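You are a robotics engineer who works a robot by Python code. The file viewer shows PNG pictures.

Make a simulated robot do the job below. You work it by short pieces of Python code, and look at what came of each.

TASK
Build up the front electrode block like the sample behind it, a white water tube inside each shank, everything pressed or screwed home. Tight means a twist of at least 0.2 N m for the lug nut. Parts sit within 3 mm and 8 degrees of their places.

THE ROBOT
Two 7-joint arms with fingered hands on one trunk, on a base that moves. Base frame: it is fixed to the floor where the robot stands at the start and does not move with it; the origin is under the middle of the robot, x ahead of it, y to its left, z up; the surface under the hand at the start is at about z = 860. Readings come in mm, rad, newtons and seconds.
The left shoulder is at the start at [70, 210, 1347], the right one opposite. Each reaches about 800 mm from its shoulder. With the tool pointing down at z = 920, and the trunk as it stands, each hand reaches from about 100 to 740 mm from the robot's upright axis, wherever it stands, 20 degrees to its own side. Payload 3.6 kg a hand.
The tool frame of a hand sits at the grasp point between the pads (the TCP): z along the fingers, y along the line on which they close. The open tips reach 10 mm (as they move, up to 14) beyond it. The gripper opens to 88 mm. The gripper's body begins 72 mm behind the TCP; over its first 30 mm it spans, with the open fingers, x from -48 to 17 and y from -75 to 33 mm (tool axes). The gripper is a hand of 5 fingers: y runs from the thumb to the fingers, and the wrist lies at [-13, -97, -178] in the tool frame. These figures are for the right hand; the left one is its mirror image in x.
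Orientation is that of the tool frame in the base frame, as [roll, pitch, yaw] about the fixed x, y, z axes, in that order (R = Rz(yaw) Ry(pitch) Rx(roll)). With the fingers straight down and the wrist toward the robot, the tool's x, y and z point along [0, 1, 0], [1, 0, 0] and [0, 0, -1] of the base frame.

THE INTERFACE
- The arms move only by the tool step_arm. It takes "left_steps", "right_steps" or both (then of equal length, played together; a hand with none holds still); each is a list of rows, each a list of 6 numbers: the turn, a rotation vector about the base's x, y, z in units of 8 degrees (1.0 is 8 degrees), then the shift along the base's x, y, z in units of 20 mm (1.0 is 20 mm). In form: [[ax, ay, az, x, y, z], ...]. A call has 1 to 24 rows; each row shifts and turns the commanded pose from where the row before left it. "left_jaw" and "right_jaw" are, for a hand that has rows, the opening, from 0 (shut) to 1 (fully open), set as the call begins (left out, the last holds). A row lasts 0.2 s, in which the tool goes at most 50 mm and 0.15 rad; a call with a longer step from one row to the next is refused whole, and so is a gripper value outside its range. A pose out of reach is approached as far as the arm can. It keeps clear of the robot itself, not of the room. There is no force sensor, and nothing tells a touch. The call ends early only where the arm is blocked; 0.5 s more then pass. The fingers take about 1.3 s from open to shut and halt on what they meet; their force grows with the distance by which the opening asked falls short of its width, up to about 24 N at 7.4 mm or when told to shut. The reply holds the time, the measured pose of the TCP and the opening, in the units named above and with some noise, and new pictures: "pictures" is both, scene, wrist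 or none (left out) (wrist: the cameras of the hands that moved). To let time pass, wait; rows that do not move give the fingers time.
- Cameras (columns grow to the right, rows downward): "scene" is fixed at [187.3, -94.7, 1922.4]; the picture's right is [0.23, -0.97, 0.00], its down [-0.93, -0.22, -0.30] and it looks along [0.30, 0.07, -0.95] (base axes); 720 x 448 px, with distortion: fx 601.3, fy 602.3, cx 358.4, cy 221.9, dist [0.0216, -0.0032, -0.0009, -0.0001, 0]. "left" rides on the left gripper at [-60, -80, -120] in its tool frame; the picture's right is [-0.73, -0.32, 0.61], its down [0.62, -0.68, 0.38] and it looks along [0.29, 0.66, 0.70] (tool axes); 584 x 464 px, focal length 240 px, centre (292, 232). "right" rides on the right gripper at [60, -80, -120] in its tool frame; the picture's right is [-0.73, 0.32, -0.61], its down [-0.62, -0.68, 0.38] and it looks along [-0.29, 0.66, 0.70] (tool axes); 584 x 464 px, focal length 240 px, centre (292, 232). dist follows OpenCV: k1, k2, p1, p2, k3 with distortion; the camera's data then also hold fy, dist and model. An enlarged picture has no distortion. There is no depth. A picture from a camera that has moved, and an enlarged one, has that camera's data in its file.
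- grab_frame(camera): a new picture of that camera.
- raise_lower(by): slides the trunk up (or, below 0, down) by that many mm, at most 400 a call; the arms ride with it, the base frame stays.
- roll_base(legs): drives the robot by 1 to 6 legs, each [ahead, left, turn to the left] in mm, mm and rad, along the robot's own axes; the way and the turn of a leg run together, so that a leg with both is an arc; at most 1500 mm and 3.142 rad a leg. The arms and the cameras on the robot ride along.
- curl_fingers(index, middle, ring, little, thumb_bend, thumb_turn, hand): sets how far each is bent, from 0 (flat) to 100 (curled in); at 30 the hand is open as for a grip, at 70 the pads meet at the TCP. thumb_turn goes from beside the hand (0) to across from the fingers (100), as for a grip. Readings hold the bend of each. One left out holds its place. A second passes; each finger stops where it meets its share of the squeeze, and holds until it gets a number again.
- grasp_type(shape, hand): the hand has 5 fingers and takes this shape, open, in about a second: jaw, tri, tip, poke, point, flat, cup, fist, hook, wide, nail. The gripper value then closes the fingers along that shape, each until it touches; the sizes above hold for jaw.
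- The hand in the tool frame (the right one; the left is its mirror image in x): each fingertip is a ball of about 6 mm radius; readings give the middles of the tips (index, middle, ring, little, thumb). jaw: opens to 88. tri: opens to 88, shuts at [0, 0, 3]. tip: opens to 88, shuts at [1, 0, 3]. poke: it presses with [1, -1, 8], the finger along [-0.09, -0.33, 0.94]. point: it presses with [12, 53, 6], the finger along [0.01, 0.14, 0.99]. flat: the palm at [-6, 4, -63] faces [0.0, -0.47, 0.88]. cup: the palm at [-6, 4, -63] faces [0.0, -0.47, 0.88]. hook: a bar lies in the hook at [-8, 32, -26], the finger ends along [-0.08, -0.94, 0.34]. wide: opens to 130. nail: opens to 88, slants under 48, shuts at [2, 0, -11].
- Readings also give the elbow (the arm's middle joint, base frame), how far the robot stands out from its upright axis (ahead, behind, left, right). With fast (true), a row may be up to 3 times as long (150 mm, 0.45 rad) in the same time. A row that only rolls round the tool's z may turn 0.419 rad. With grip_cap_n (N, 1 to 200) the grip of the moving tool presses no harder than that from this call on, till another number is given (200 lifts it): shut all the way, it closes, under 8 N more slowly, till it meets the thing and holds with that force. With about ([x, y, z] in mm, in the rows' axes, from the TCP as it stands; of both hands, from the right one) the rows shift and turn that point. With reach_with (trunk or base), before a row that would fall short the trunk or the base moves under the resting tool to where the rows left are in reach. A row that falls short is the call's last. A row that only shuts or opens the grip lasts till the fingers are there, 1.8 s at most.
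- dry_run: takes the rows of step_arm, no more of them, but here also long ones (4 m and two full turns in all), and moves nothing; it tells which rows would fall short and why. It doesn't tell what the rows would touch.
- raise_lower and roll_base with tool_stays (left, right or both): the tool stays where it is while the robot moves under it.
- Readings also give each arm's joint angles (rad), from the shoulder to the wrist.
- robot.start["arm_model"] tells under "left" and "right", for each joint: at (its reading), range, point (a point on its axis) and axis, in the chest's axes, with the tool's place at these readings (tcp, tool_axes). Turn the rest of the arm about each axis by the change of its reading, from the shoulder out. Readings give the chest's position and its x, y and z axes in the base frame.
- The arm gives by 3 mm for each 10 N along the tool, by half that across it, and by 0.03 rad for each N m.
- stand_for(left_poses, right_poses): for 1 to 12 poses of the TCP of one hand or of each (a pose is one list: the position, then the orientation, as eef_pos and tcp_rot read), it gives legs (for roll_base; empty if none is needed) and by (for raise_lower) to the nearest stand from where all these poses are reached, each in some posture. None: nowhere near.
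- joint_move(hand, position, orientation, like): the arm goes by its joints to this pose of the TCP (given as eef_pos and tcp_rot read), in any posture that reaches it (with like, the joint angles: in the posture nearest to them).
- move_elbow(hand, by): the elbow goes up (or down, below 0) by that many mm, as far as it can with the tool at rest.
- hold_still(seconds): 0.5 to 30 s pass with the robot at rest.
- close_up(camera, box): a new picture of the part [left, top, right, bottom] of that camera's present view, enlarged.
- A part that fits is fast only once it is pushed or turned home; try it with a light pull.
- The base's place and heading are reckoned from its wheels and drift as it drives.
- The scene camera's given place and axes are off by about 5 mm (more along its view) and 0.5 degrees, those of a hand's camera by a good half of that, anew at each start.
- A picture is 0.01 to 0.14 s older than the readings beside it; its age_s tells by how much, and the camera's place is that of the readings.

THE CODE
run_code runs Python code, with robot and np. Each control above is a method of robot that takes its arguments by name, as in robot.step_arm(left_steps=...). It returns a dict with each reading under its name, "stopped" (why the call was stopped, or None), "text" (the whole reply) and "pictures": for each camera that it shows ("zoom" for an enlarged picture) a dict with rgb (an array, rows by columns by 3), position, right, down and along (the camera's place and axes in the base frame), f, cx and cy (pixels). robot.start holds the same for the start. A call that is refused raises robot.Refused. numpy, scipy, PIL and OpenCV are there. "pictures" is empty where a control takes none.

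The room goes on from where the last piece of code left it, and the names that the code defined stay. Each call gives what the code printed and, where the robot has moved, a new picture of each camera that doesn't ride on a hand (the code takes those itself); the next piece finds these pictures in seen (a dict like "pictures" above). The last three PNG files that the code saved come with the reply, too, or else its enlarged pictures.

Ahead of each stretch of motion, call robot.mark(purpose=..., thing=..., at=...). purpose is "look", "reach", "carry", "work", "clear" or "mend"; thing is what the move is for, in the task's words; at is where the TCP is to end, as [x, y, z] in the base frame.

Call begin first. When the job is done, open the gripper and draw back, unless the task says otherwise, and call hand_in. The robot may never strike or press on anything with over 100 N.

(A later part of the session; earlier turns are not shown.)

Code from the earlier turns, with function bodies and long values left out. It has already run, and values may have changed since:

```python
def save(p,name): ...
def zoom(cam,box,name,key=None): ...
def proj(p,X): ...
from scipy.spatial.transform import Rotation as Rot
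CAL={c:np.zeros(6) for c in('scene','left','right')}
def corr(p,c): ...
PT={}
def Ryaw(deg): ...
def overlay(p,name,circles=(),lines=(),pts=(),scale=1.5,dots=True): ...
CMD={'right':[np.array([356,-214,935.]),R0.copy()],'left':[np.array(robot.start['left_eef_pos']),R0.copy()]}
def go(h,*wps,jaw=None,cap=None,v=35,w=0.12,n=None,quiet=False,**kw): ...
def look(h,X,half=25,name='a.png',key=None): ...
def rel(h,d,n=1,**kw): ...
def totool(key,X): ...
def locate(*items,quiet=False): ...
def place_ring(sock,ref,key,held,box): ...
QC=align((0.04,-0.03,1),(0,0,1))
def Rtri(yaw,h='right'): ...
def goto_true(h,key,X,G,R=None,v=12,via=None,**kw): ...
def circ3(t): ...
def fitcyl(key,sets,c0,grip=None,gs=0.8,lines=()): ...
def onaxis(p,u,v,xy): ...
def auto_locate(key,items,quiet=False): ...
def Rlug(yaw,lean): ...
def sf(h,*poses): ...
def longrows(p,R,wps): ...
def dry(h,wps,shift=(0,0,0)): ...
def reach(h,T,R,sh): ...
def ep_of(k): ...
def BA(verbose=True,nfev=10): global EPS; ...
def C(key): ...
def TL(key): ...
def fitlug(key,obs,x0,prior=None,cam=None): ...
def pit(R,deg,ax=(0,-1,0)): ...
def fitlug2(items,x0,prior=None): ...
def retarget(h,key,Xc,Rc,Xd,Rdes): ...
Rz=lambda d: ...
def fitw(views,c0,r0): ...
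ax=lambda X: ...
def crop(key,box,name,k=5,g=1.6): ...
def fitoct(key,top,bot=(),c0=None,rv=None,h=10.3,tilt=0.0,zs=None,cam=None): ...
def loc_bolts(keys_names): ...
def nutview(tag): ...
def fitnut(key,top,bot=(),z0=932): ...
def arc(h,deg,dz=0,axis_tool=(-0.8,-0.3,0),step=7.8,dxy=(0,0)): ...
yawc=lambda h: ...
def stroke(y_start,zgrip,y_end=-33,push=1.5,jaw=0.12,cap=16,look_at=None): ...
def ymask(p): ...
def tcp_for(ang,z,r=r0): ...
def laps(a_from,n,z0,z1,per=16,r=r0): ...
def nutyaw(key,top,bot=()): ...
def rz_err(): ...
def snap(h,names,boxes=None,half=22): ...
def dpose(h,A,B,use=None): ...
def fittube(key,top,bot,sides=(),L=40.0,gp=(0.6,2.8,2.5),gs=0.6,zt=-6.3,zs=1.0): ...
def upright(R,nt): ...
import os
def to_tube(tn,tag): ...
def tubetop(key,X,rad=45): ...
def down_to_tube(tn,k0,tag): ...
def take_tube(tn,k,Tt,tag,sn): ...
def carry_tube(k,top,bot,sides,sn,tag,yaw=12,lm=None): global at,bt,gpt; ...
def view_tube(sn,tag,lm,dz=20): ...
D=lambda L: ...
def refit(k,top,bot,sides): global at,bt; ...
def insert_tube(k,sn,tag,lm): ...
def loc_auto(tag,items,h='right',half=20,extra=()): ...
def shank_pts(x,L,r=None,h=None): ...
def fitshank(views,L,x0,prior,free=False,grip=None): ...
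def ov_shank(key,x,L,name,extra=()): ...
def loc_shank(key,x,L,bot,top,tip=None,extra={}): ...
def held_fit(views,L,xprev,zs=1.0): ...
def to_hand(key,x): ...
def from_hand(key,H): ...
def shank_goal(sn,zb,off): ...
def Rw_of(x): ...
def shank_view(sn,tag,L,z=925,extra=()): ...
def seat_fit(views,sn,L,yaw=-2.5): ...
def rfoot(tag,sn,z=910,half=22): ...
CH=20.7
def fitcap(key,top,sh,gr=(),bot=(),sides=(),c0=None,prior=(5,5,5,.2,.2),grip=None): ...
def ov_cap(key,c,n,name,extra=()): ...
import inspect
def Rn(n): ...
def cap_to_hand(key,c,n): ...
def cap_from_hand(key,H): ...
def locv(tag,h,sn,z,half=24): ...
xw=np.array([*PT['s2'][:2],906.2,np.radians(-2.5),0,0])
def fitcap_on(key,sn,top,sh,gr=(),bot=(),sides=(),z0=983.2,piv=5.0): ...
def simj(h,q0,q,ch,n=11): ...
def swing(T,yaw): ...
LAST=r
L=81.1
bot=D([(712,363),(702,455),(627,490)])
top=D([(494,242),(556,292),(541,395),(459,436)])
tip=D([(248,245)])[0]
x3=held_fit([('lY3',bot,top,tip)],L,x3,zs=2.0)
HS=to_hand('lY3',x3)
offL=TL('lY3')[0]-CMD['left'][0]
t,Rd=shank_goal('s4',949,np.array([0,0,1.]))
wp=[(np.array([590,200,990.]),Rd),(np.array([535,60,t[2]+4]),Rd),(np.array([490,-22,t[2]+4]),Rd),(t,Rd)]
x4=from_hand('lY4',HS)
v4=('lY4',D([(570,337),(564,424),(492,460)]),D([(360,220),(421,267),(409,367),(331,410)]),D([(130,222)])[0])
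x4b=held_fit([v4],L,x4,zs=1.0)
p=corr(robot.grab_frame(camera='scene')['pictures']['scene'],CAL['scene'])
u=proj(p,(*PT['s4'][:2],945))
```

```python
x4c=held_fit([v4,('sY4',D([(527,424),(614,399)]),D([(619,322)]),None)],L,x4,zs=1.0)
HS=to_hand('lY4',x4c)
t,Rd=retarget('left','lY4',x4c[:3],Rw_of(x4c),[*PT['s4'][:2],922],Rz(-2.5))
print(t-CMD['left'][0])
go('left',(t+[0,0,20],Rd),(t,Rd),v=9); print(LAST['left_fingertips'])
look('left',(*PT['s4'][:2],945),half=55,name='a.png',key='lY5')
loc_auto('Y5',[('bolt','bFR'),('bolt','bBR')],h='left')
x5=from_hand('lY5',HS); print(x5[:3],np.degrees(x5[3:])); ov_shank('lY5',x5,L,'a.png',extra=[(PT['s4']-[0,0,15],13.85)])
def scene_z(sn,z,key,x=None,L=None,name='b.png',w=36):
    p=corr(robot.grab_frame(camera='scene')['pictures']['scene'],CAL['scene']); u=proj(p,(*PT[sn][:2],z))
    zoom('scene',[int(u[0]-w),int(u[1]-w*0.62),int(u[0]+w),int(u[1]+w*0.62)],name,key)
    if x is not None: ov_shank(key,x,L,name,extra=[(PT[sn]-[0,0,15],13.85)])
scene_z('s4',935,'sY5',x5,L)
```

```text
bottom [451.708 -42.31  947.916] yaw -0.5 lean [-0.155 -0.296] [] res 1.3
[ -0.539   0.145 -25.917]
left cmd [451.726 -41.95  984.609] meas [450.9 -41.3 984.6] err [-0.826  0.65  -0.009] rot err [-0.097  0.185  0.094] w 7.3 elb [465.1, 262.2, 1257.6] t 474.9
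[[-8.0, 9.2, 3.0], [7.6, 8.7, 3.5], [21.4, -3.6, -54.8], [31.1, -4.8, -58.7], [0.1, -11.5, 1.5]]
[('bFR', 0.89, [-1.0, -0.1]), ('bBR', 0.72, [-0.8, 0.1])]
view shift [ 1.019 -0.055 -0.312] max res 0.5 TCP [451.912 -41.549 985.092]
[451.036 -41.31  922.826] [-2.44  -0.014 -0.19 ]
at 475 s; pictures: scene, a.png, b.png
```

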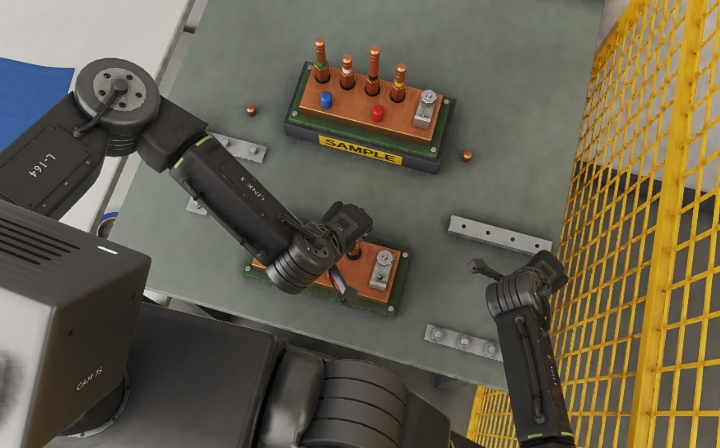

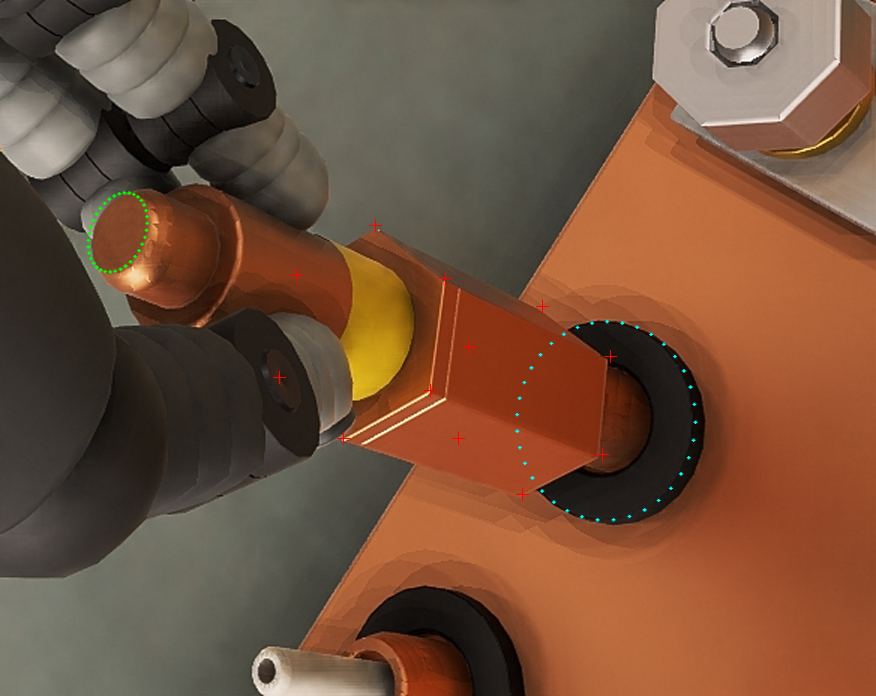

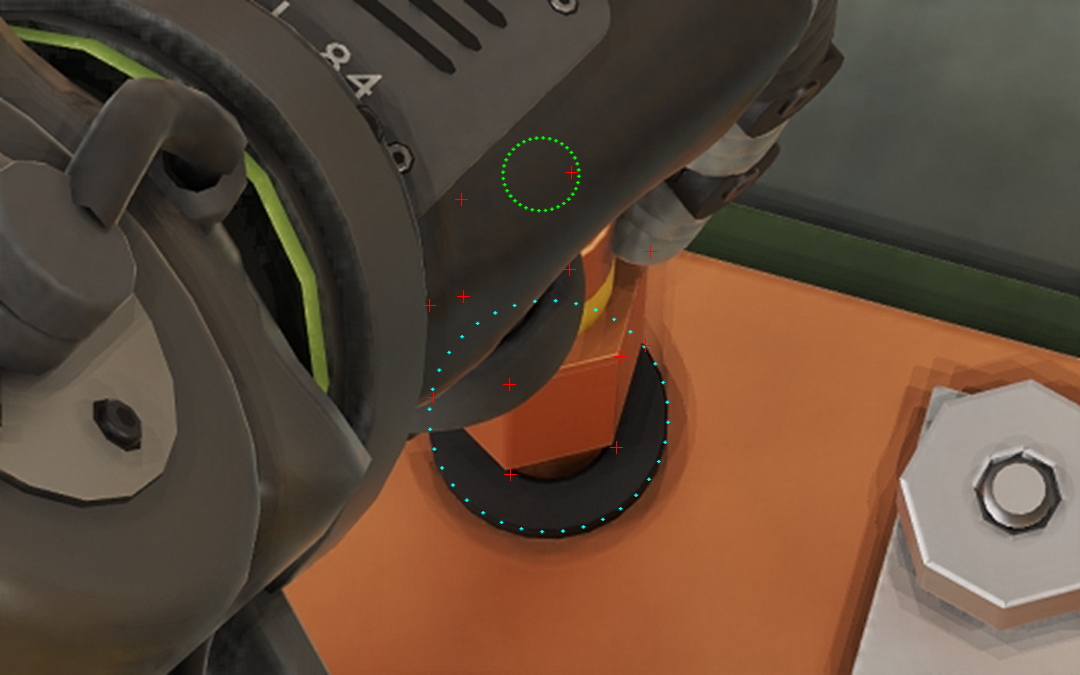

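```python
x5b=held_fit([('lY5',D([(607,357),(600,456),(523,497)]),D([(378,230),(444,279),(431,391),(342,438)]),D([(121,229)])[0]),('sY5',D([(509,471),(613,444)]),D([(618,353)]),None)],L,x5,zs=0.7)
HS=to_hand('lY5',x5b)
d=np.array([*(PT['s4'][:2]-x5b[:2]),0]); print(d)
p0=CMD['left'][0].copy()
go('left',p0+d*1.1+[0,0,-1.5],n=1,quiet=True)
go('left',p0+d+[0,0,-10],n=3); print(LAST['left_fingertips'])
look('left',(*PT['s4'][:2],940),half=55,name='a.png',key='lY6')
loc_auto('Y6',[('bolt','bFR'),('bolt','bBR')],h='left')
x6=from_hand('lY6',HS); print(x6[:3],np.degrees(x6[3:])); ov_shank('lY6',x6,L,'a.png',extra=[(PT['s4']-[0,0,15],13.85)])
scene_z('s4',930,'sY6',x6,L)
```

```text
bottom [451.457 -40.827 922.343] yaw -2.0 lean [-0.286 -0.385] [] res 1.5
[-0.448 -1.623  0.   ]
left cmd [451.277 -43.572 974.609] meas [450.1 -44.7 974.3] err [-1.177 -1.128 -0.309] rot err [-0.07   0.109  0.035] w 9.0 elb [461.6, 264.8, 1243.1] t 476.7
[[-8.0, 7.9, 2.6], [7.7, 9.0, 3.1], [21.4, -3.6, -54.8], [31.1, -4.8, -58.7], [0.1, -11.5, 1.5]]
[('bFR', 0.89, [-0.9, 0.5]), ('bBR', 0.72, [-0.7, 0.8])]
view shift [ 0.922 -0.67  -0.298] max res 0.8 TCP [451.919 -44.111 975.364]
[451.41  -43.245 912.617] [-2.029  0.516 -0.236]
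at 477 s; pictures: scene, a.png, b.png
```

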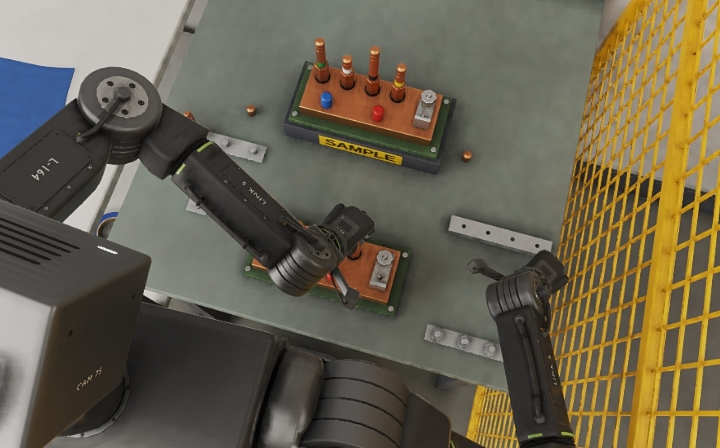

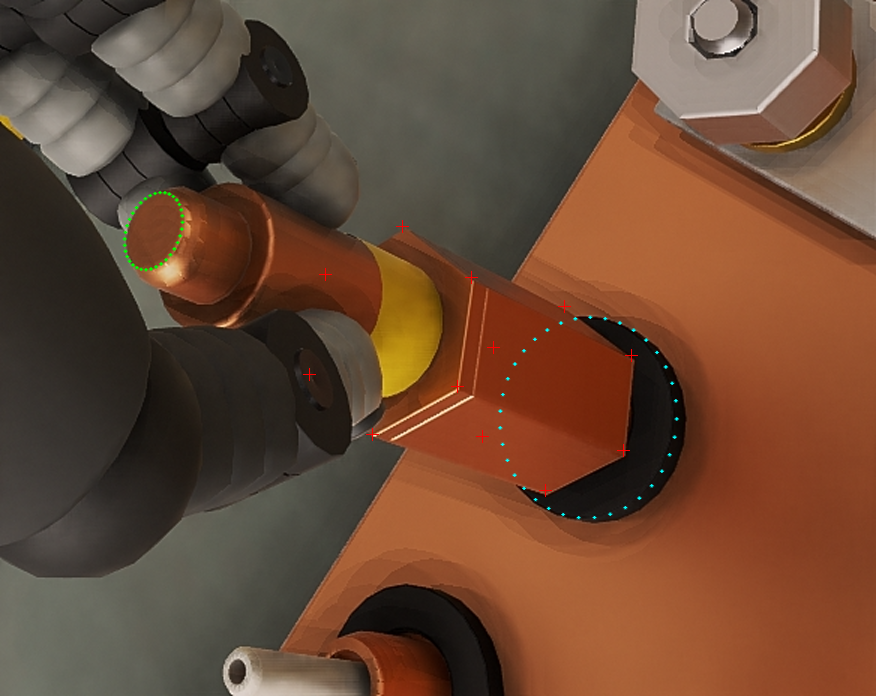

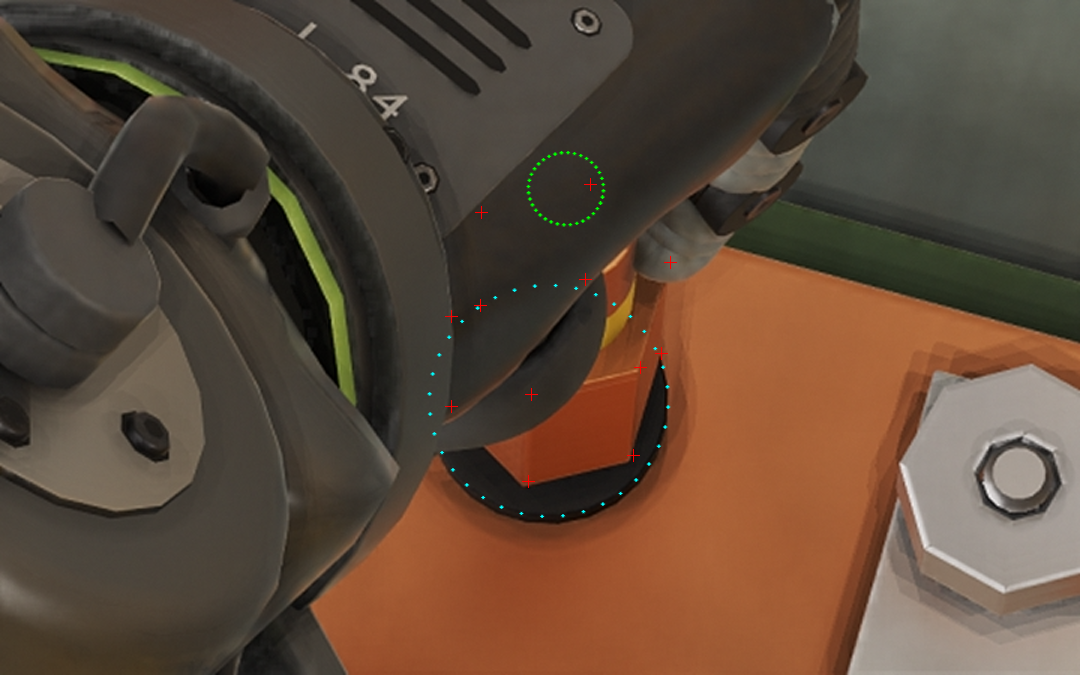

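```python
robot.mark(purpose='work',thing='press the yellow shank home',at=[451.5,-43,968])
rel('left',[-0.3,0.9,-10],n=4); print(LAST['left_fingertips'])
look('left',(*PT['s4'][:2],937),half=55,name='a.png',key='lY7')
loc_auto('Y7',[('bolt','bFR'),('bolt','bBR')],h='left')
x7=from_hand('lY7',HS); print(x7[:3],np.degrees(x7[3:]))
xs=np.array([*PT['s4'][:2],906.1,np.radians(-2.5),0,0]); ov_shank('lY7',xs,L,'a.png',extra=[(PT['s4']-[0,0,15],13.85)])
scene_z('s4',930,'sY7',xs,L)
```

```text
left cmd [450.977 -42.672 964.609] meas [451.1 -43.8 967.6] err [ 0.123 -1.128  2.991] rot err [-0.122  0.133  0.035] w 9.2 elb [457.3, 268.5, 1231.0] t 478.1
[[-7.0, 7.5, 3.8], [8.1, 8.7, 3.8], [21.4, -3.6, -54.8], [31.1, -4.8, -58.7], [0.1, -11.5, 1.5]]
[('bFR', 0.88, [1.5, -0.3]), ('bBR', 0.71, [1.3, 0.1])]
view shift [-1.465  0.197  0.119] max res 1.1 TCP [452.318 -43.478 967.151]
[451.909 -42.912 904.4  ] [-2.027  0.242 -0.328]
at 478 s; pictures: scene, a.png, b.png
```

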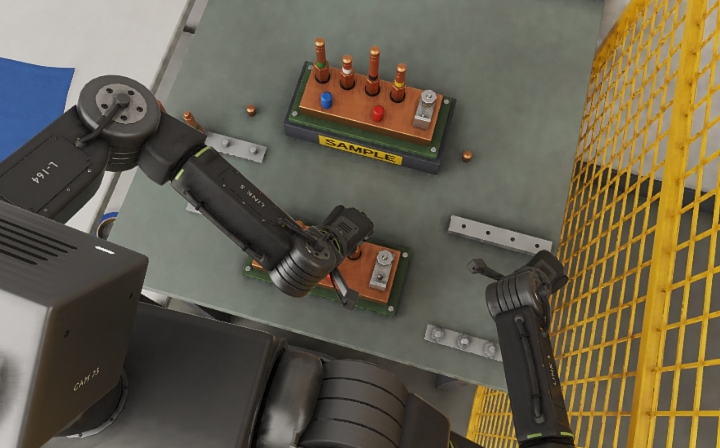

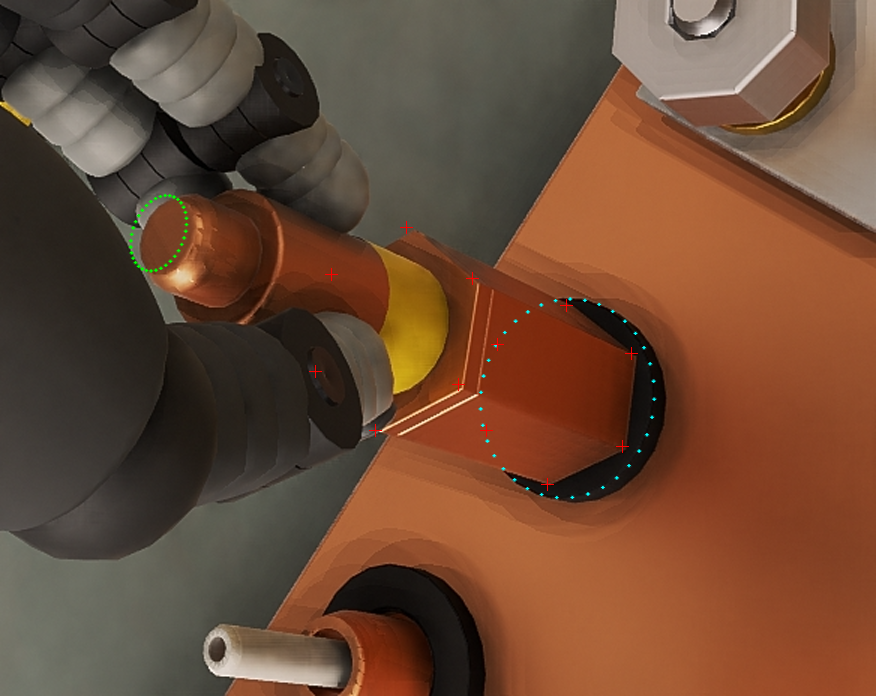

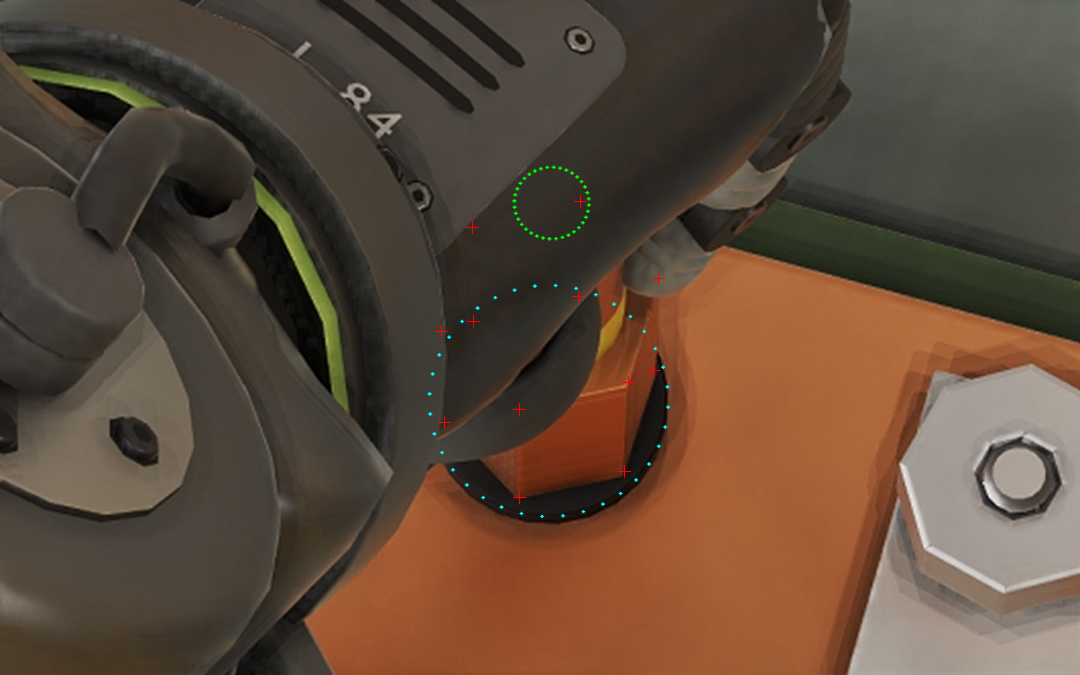

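```python
v7=('lY7',D([(636,357),(627,449),(550,486)]),D([(413,231),(479,282),(464,388),(383,432)]),D([(164,232)])[0])
x7b=seat_fit([v7,('sY7',D([(518,498),(624,476)]),D([(627,386)]),None)],'s4',L)
look('left',(*PT['s2'][:2],935),half=50,name='a.png',key='lY7w'); ov_shank('lY7w',xw,66.3,'a.png',extra=[(PT['s2']-[0,0,15],13.85),((*PT['s2'][:2],983.2),3.5)])
look('left',(*PT['s4'][:2],908),half=15,name='b.png',key='lY7f'); overlay(C('lY7f'),'b.png')
```

```text
bottom [451.022 -42.442 904.766] yaw -3.3 lean [ 0.054 -0.058] [] res 1.0
at 478 s; pictures: a.png, b.png
```

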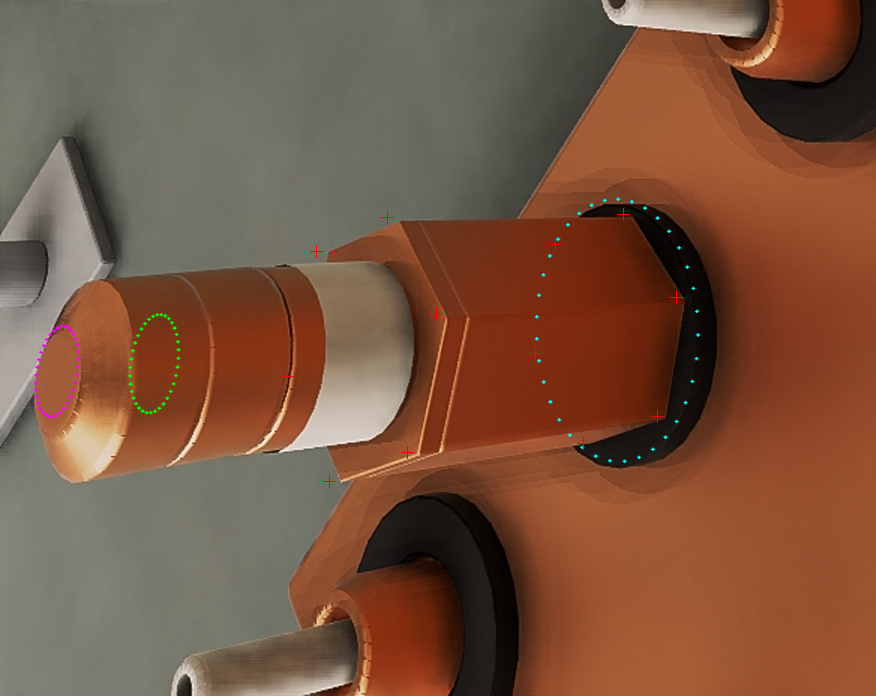

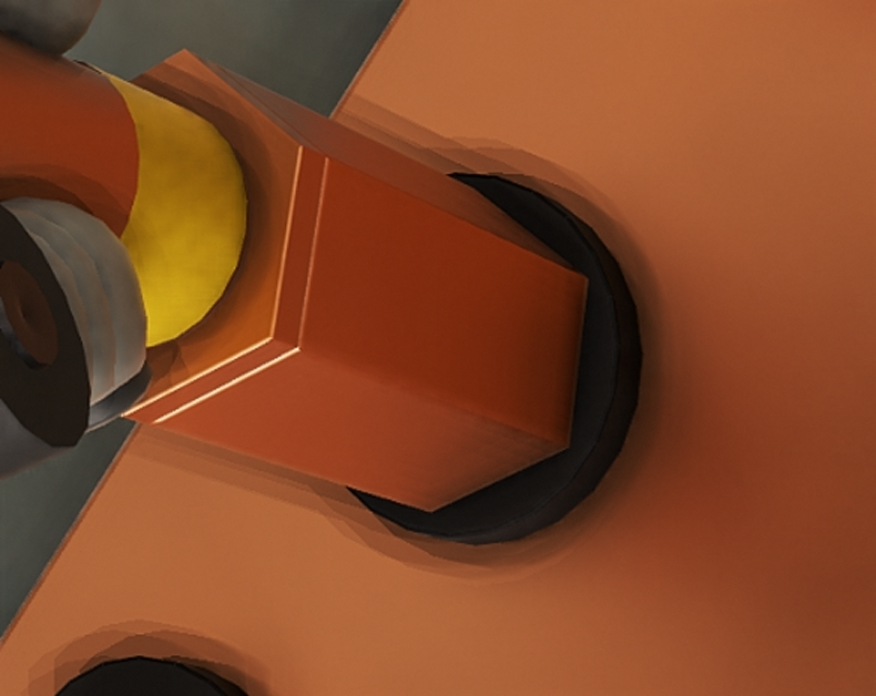

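```python
robot.mark(purpose='clear',thing='yellow shank',at=[452,-43,1003])
p0=CMD['left'][0].copy(); R0=CMD['left'][1].copy()
R1=Rtri(-5,'left'); c1=PT['cap1'].copy(); GCL=np.array([-0.3,-0.7,1.7])
t=c1+[0,0,-9+26]-R1@GCL-np.array([0,0,1.])
wp=[(p0+[0,0,40],R0),(np.array([520,20,1006.]),Rtri(-20,'left')),(np.array([650,190,950.]),R1),(t+[-3,-2,12],R1),(t,R1)]
print(dry('left',wp+[(t-[0,0,26],R1)]))
go('left',p0+[0,0,2.5],n=1,jaw=0.3,cap=12,quiet=True)
robot.mark(purpose='reach',thing='copper cap for the yellow shank',at=[690,217,875])
go('left',*wp,v=35); print(LAST['left_fingertips'])
look('left',c1-[0,0,9],half=30,name='a.png',key='lE0'); ov_cap('lE0',c1,np.array([0,0,1.]),'a.png')
save(robot.grab_frame(camera='left')['pictures']['left'],'b.png')
scene_z('s4',945,'sY8',np.array([*PT['s4'][:2],905.3,np.radians(-2.5),0,0]),L,name='c.png',w=50)
```

```text
['every row is in reach']
left cmd [690.525 216.614 898.672] meas [689.7 216.1 896.6] err [-0.825 -0.514 -2.072] rot err [-0.022  0.167 -0.086] w 26.2 elb [446.7, 441.3, 1259.1] t 482.6
[[-6.3, 19.2, 2.6], [7.5, 19.2, 3.0], [20.8, -6.1, -46.1], [30.4, -7.2, -52.5], [-0.5, -19.9, 3.1]]
at 483 s; pictures: scene, a.png, b.png, c.png
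```

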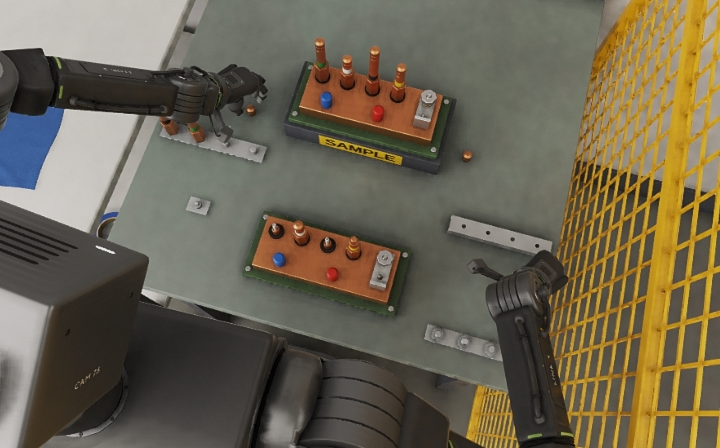

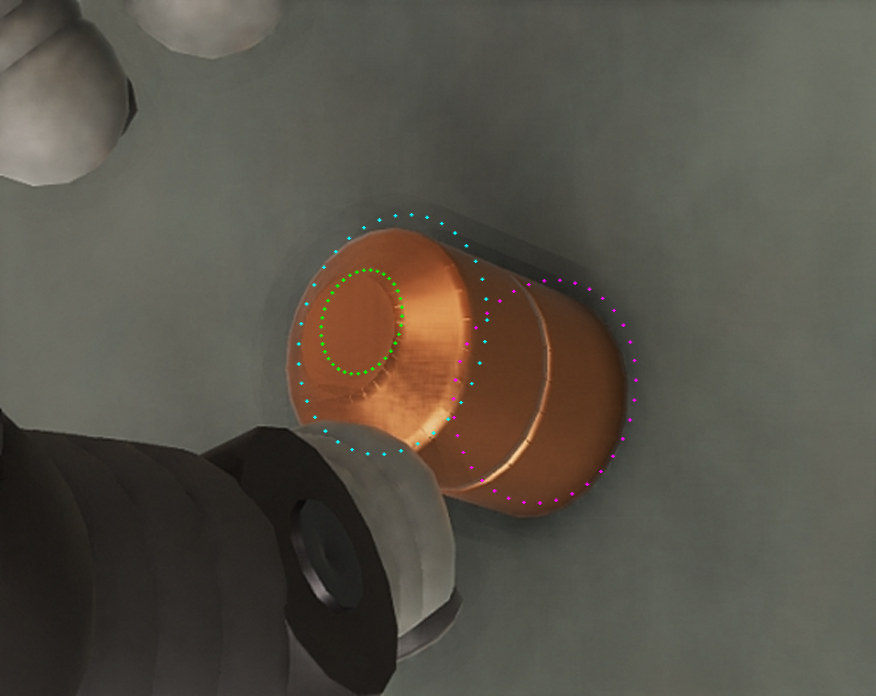

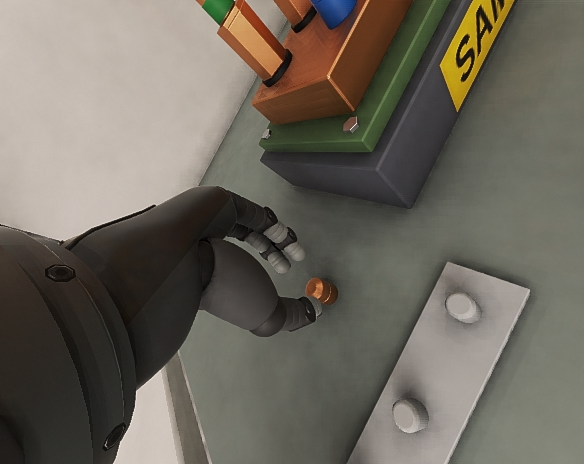

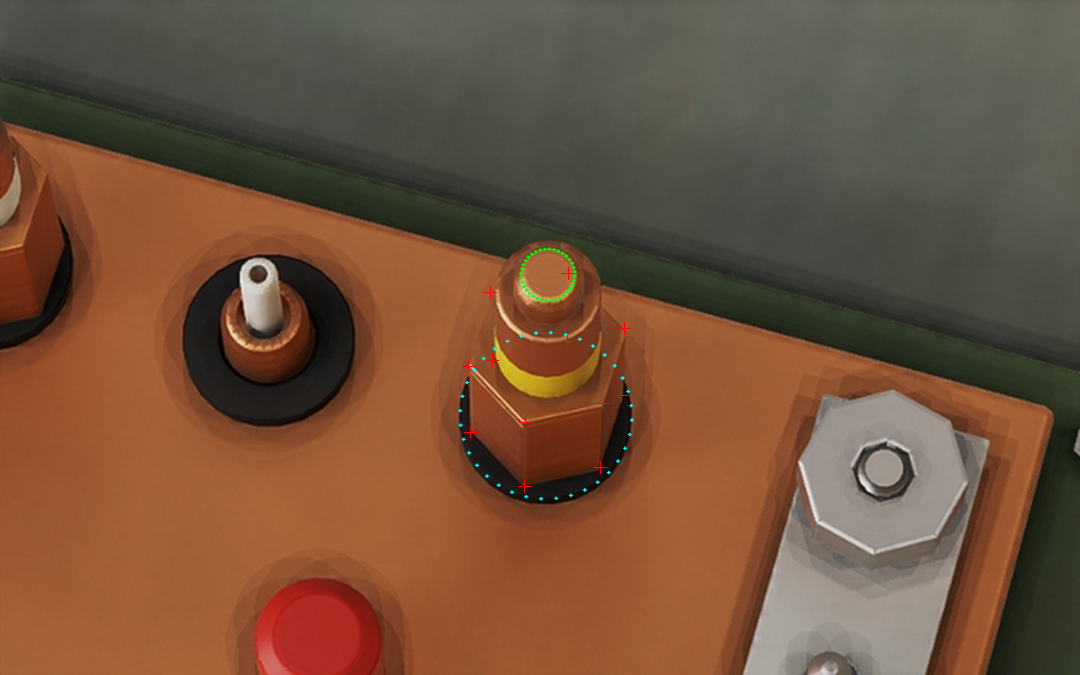

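```python
UP=np.array([0,0,1.])
locate(('lE0',{'cap1':D([(349,334)])[0]}))
goto_true('left','lE0',c1-[0,0,9],GCL,v=12)
look('left',c1-[0,0,9],half=26,name='a.png',key='lE1'); ov_cap('lE1',c1,UP,'a.png'); print(totool('lE1',c1-[0,0,9]))
```

```text
view shift [-0.194 -1.07  -0.327] max res 0.1 TCP [690.299 214.627 897.831]
left cmd [690.752 218.601 874.513] meas [690.2 217.  874.6] err [-0.552 -1.601  0.087] rot err [-0.022  0.167 -0.086] w 26.2 elb [443.7, 432.7, 1242.6] t 483.9
[-2.767  0.43   4.502]
at 484 s; pictures: scene, a.png
```

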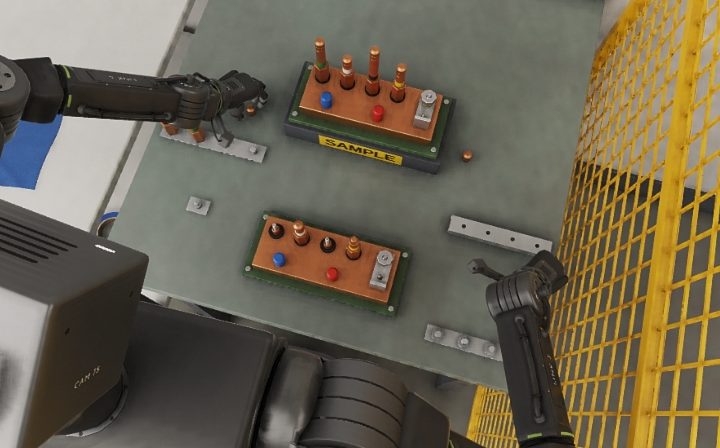

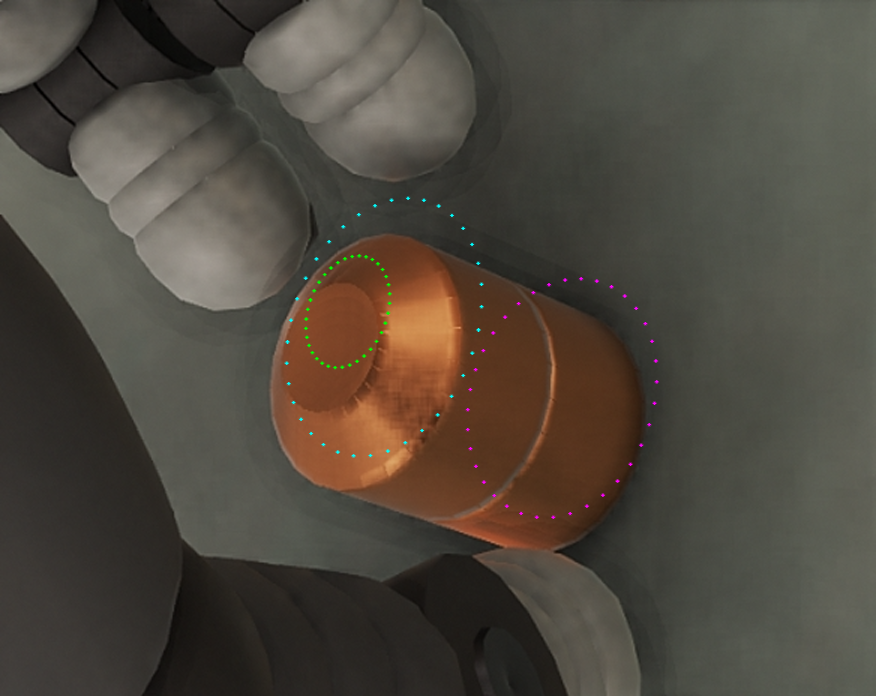

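```python
a1=(D([(330,347)])[0],D([(445,262),(459,325),(445,400),(402,465),(388,235),(320,265),(272,380),(290,460),(345,490)]),D([(525,295),(553,365),(535,450),(480,510)]),D([(600,325),(643,410),(625,490),(570,542)]),D([(490,272),(400,508)]))
ce,ne=fitcap('lE1',*a1,c0=c1,prior=(6,6,6,.01,.01)); print(totool('lE1',ce-9*ne), TL('lE1')[0])
locate(('lE1',{'cap1':D([(330,347)])[0]})); print(totool('lE1',c1-[0,0,9]))
ov_cap('lE1',c1,UP,'a.png')
scene_z('cap1',875,'sE1',name='b.png',w=30); ov_cap('sE1',c1,UP,'b.png')
```

```text
cap top [690.857 219.253 880.21 ] lean [ 1.271 -0.066] bottom [690.398 219.277 859.516] tool [ 0.465  0.541 -3.593] res 2.3
[-0.319 -0.295  5.333] [690.525 219.233 876.562]
view shift [ 0.173 -2.337 -0.165] max res 0.3 TCP [690.699 216.896 876.396]
[-0.832 -0.897  4.387]
at 484 s; pictures: a.png, b.png
```

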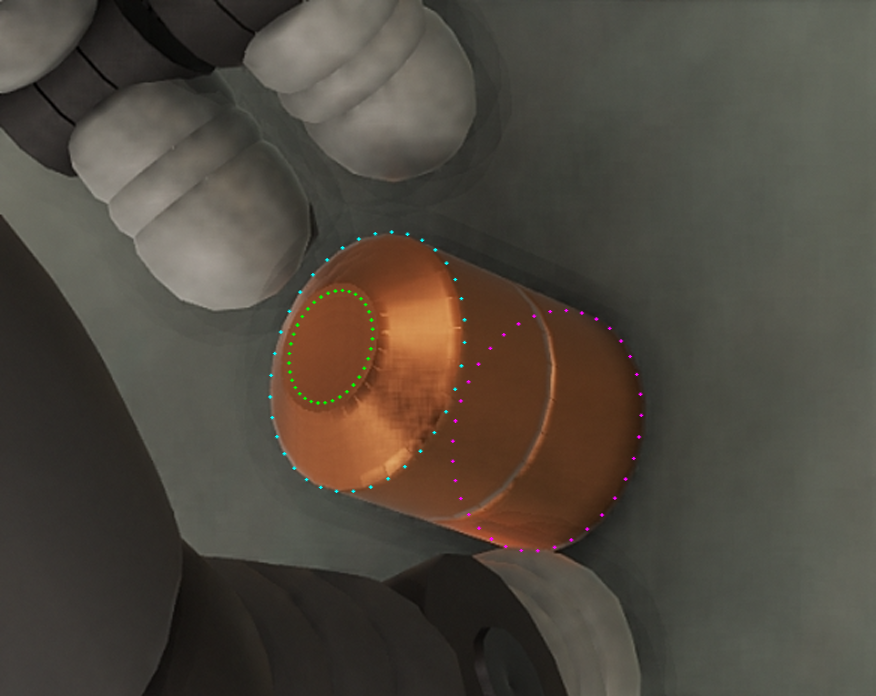

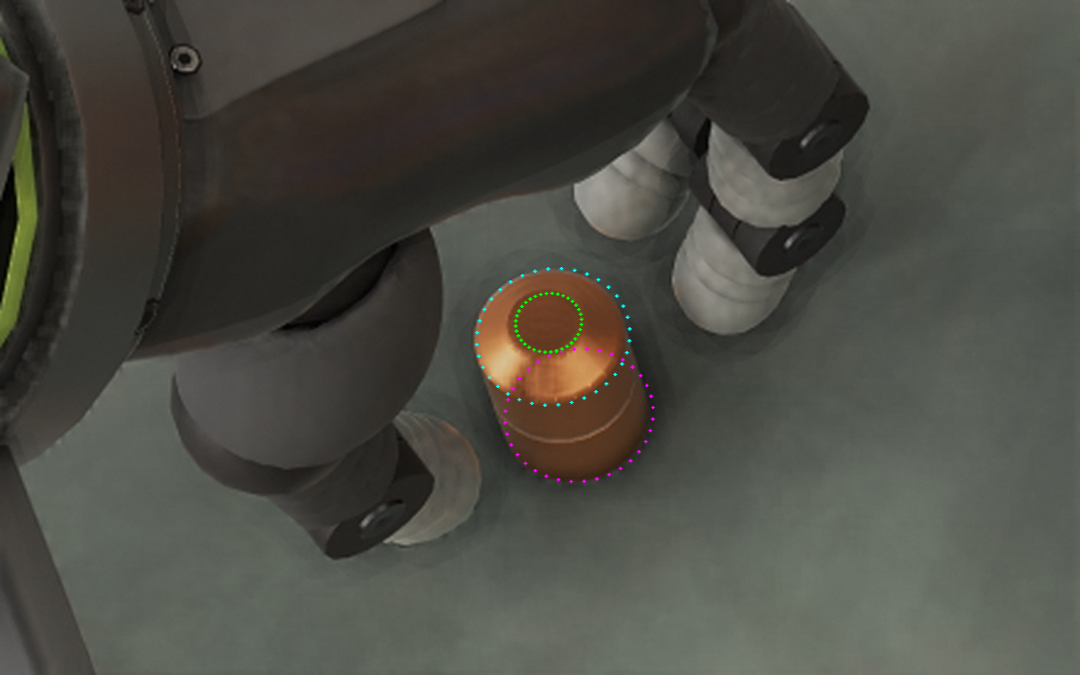

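```python
rel('left',[0,-0.2,-2.8],n=1,jaw=0.08,cap=10); print(LAST['left_fingertips'])
look('left',c1-[0,0,9],half=26,name='a.png',key='lE2'); ov_cap('lE2',c1,UP,'a.png')
scene_z('cap1',875,'sE2',name='b.png',w=30); ov_cap('sE2',c1,UP,'b.png')
```

```text
left cmd [690.752 218.401 871.713] meas [690.7 216.7 871.7] err [-0.052 -1.701 -0.013] rot err [-0.022  0.167 -0.086] w 11.1 elb [443.8, 431.2, 1241.5] t 484.6
[[-7.9, 12.1, 3.9], [8.6, 11.8, 3.6], [20.8, -6.1, -46.1], [30.4, -7.2, -52.5], [-0.6, -12.8, 3.2]]
at 485 s; pictures: scene, a.png, b.png
```

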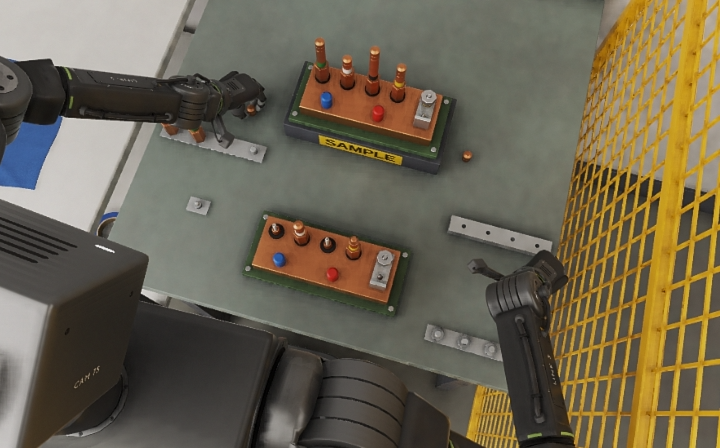

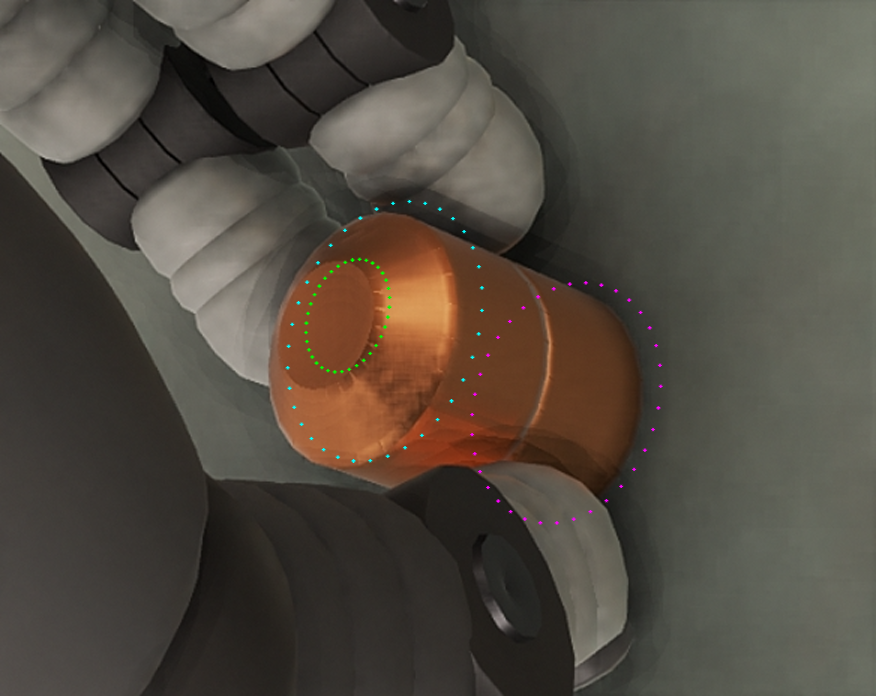

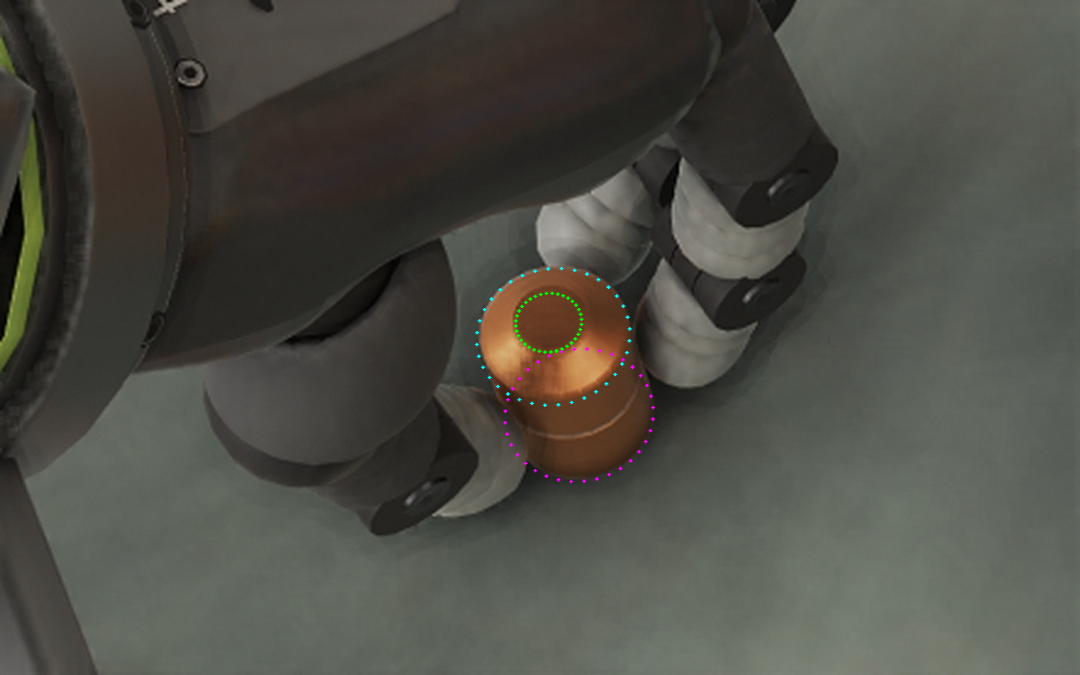

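```python
ZB=905.3; ztip=ZB+81.1
R=Rtri(-28,'left')
t=np.array([*PT['s4'][:2],ztip+8+CH-9])-R@GCL-np.array([0.3,-0.6,0])
p0=CMD['left'][0].copy()
wp=[(p0+[-3,0,50],CMD['left'][1]),(np.array([620,170,985.]),Rtri(-15,'left')),(np.array([510,0,1014.]),R),(t+[8,3,3],R),(t,R)]
print(dry('left',wp+[(t-[0,0,25],R)]))
robot.mark(purpose='carry',thing='copper cap onto the yellow shank',at=[451,-42,990])
go('left',p0+[0,0,10],n=2,quiet=True)
go('left',*wp,v=32); print(LAST['left_fingertips'],LAST['left_joint angles'])
look('left',(*PT['s4'][:2],ztip+12),half=28,name='a.png',key='lE3')
loc_auto('E3',[('bolt','bFR'),('bolt','bBR')],h='left')
overlay(C('lE3'),'a.png',circles=[((*PT['s4'][:2],ztip-10),8.25),((*PT['s4'][:2],ztip),4)])
xs=np.array([*PT['s4'][:2],ZB,np.radians(-3),0,0])
look('left',(*PT['s4'][:2],950),half=50,name='b.png',key='lE3s'); ov_shank('lE3s',xs,81.1,'b.png')
scene_z('s4',985,'sE3',xs,81.1,name='c.png',w=30)
```

```text
['every row is in reach']
left cmd [ 451.172  -42.21  1007.868] meas [ 449.5  -44.5 1008.3] err [-1.672 -2.29   0.432] rot err [-0.139  0.026 -0.023] w 8.1 elb [475.3, 306.1, 1276.9] t 489.1
[[-8.3, 10.0, 4.1], [6.8, 9.3, 2.6], [21.6, -5.3, -51.8], [31.7, -5.6, -56.1], [0.4, -12.3, 2.7]] [1.388, 0.038, -1.99, 1.97, 0.447, -1.087, 1.379]
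[('bFR', 0.88, [-0.7, -0.4]), ('bBR', 0.41, [-6.0, 2.8])]
view shift [ 0.687  0.352 -0.06 ] max res 0.1 TCP [ 450.963  -45.015 1009.723]
at 489 s; pictures: scene, a.png, b.png, c.png
```

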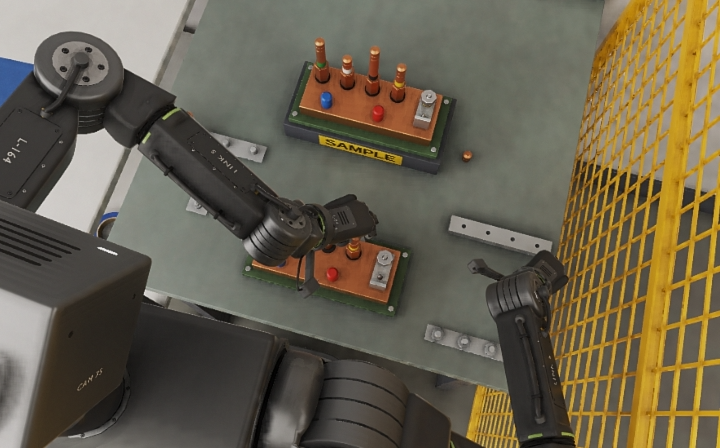

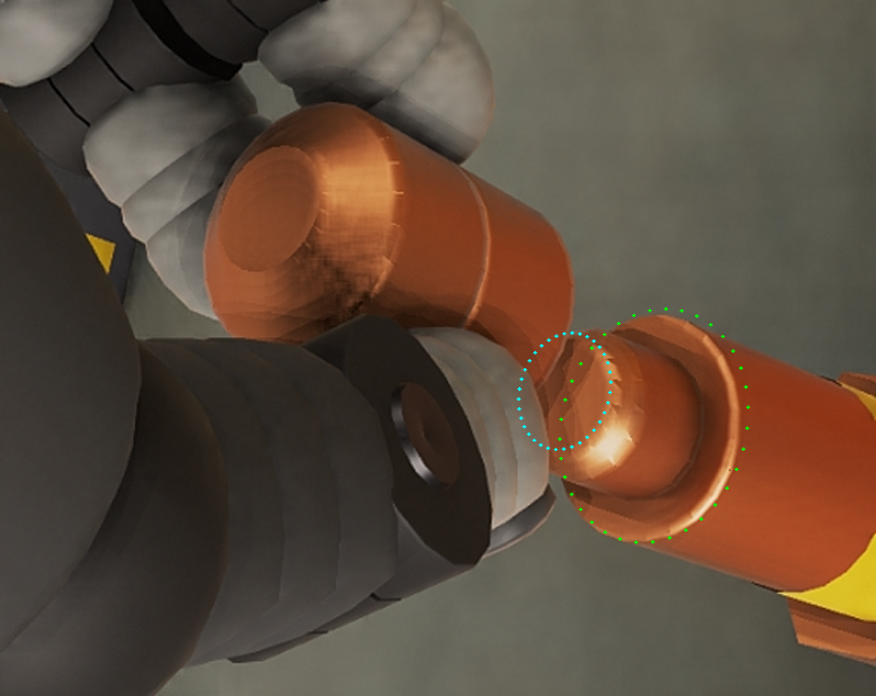

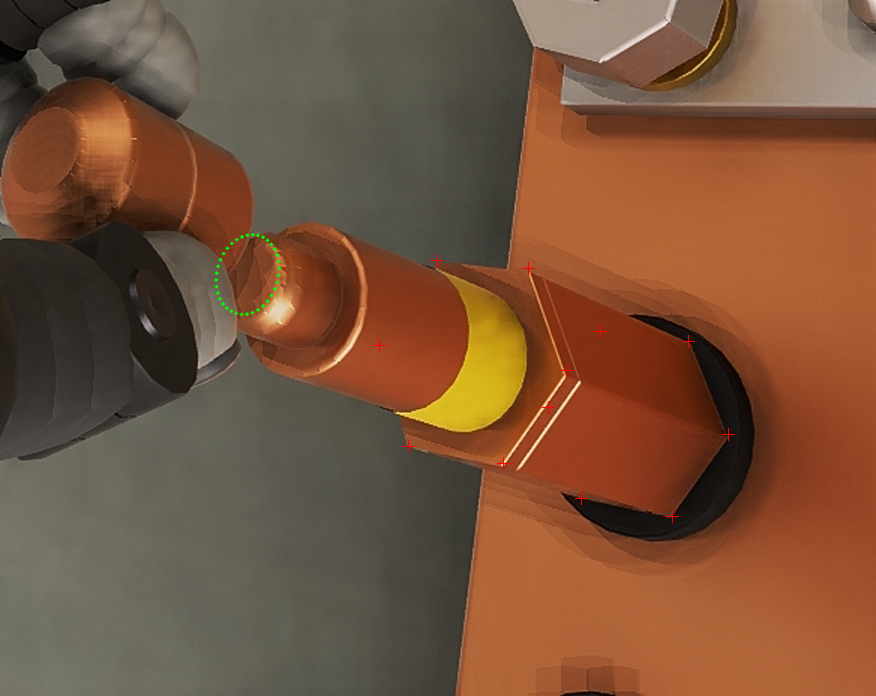

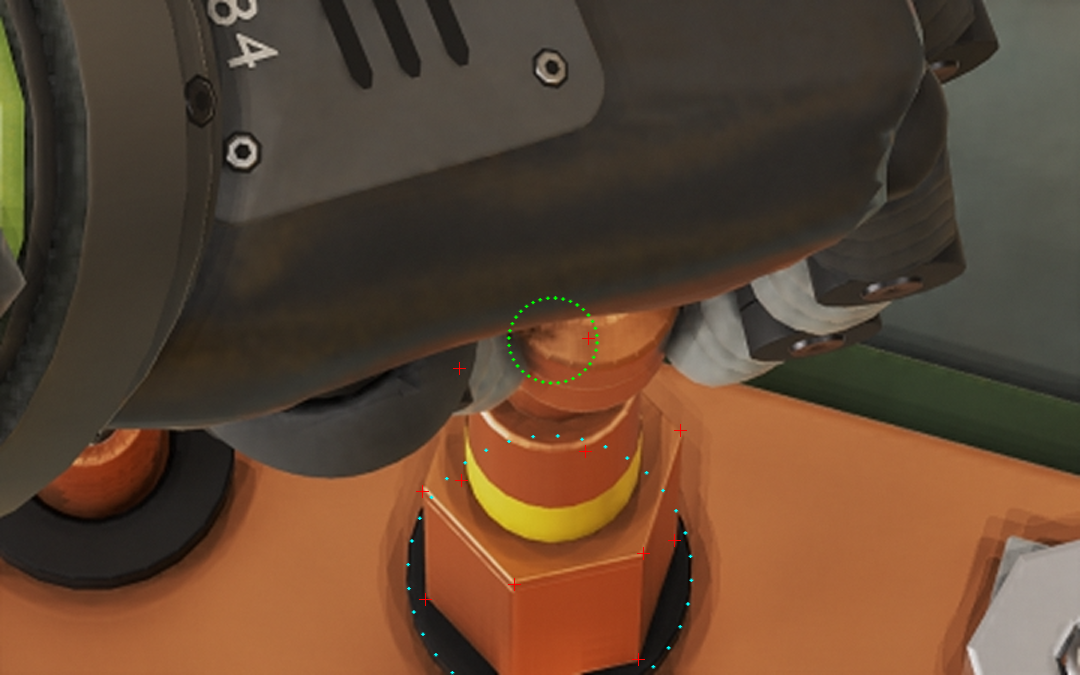

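```python
print(CMD['left'][1],yawc('left'),LAST['left_tcp_rot']); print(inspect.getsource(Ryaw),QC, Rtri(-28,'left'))
loc_shank('lE3s',xs,81.1,D([(688,342),(728,436),(673,516)]),D([(529,272),(566,375),(502,465),(407,447)]))
aE3=(D([(268,208)])[0],D([(383,130),(396,192),(388,265),(365,308),(330,103),(255,143),(207,240),(222,322)]),D([(468,175),(487,230),(483,285),(468,325)]),D([(548,222),(572,280),(568,335),(545,380)]),D([(420,143),(510,197)]))
T,Rr=TL('lE3'); c0=T+Rr@GCL+[0,0,9]
ce,ne=fitcap('lE3',*aE3,c0=c0,prior=(3,3,3,.2,.2))
ov_cap('lE3',ce,ne,'a.png',extra=[((*PT['s4'][:2],ztip-10),8.25),(ce-12*ne,8.05,ne)])
ov_cap('sE3',ce,ne,'b.png',extra=[((*PT['s4'][:2],ztip-10),8.25),(ce-12*ne,8.05,ne)])
```

```text
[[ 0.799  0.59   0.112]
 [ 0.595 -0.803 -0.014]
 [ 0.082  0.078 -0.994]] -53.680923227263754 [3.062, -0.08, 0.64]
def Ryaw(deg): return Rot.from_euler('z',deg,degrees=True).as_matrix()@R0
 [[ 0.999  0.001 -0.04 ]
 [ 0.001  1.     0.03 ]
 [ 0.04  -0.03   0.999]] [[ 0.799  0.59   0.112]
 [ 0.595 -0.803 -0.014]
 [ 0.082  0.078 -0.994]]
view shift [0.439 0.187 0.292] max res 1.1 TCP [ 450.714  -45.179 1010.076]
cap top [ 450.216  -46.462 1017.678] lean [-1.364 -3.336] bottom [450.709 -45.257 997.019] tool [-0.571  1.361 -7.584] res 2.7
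at 489 s; pictures: a.png, b.png
```

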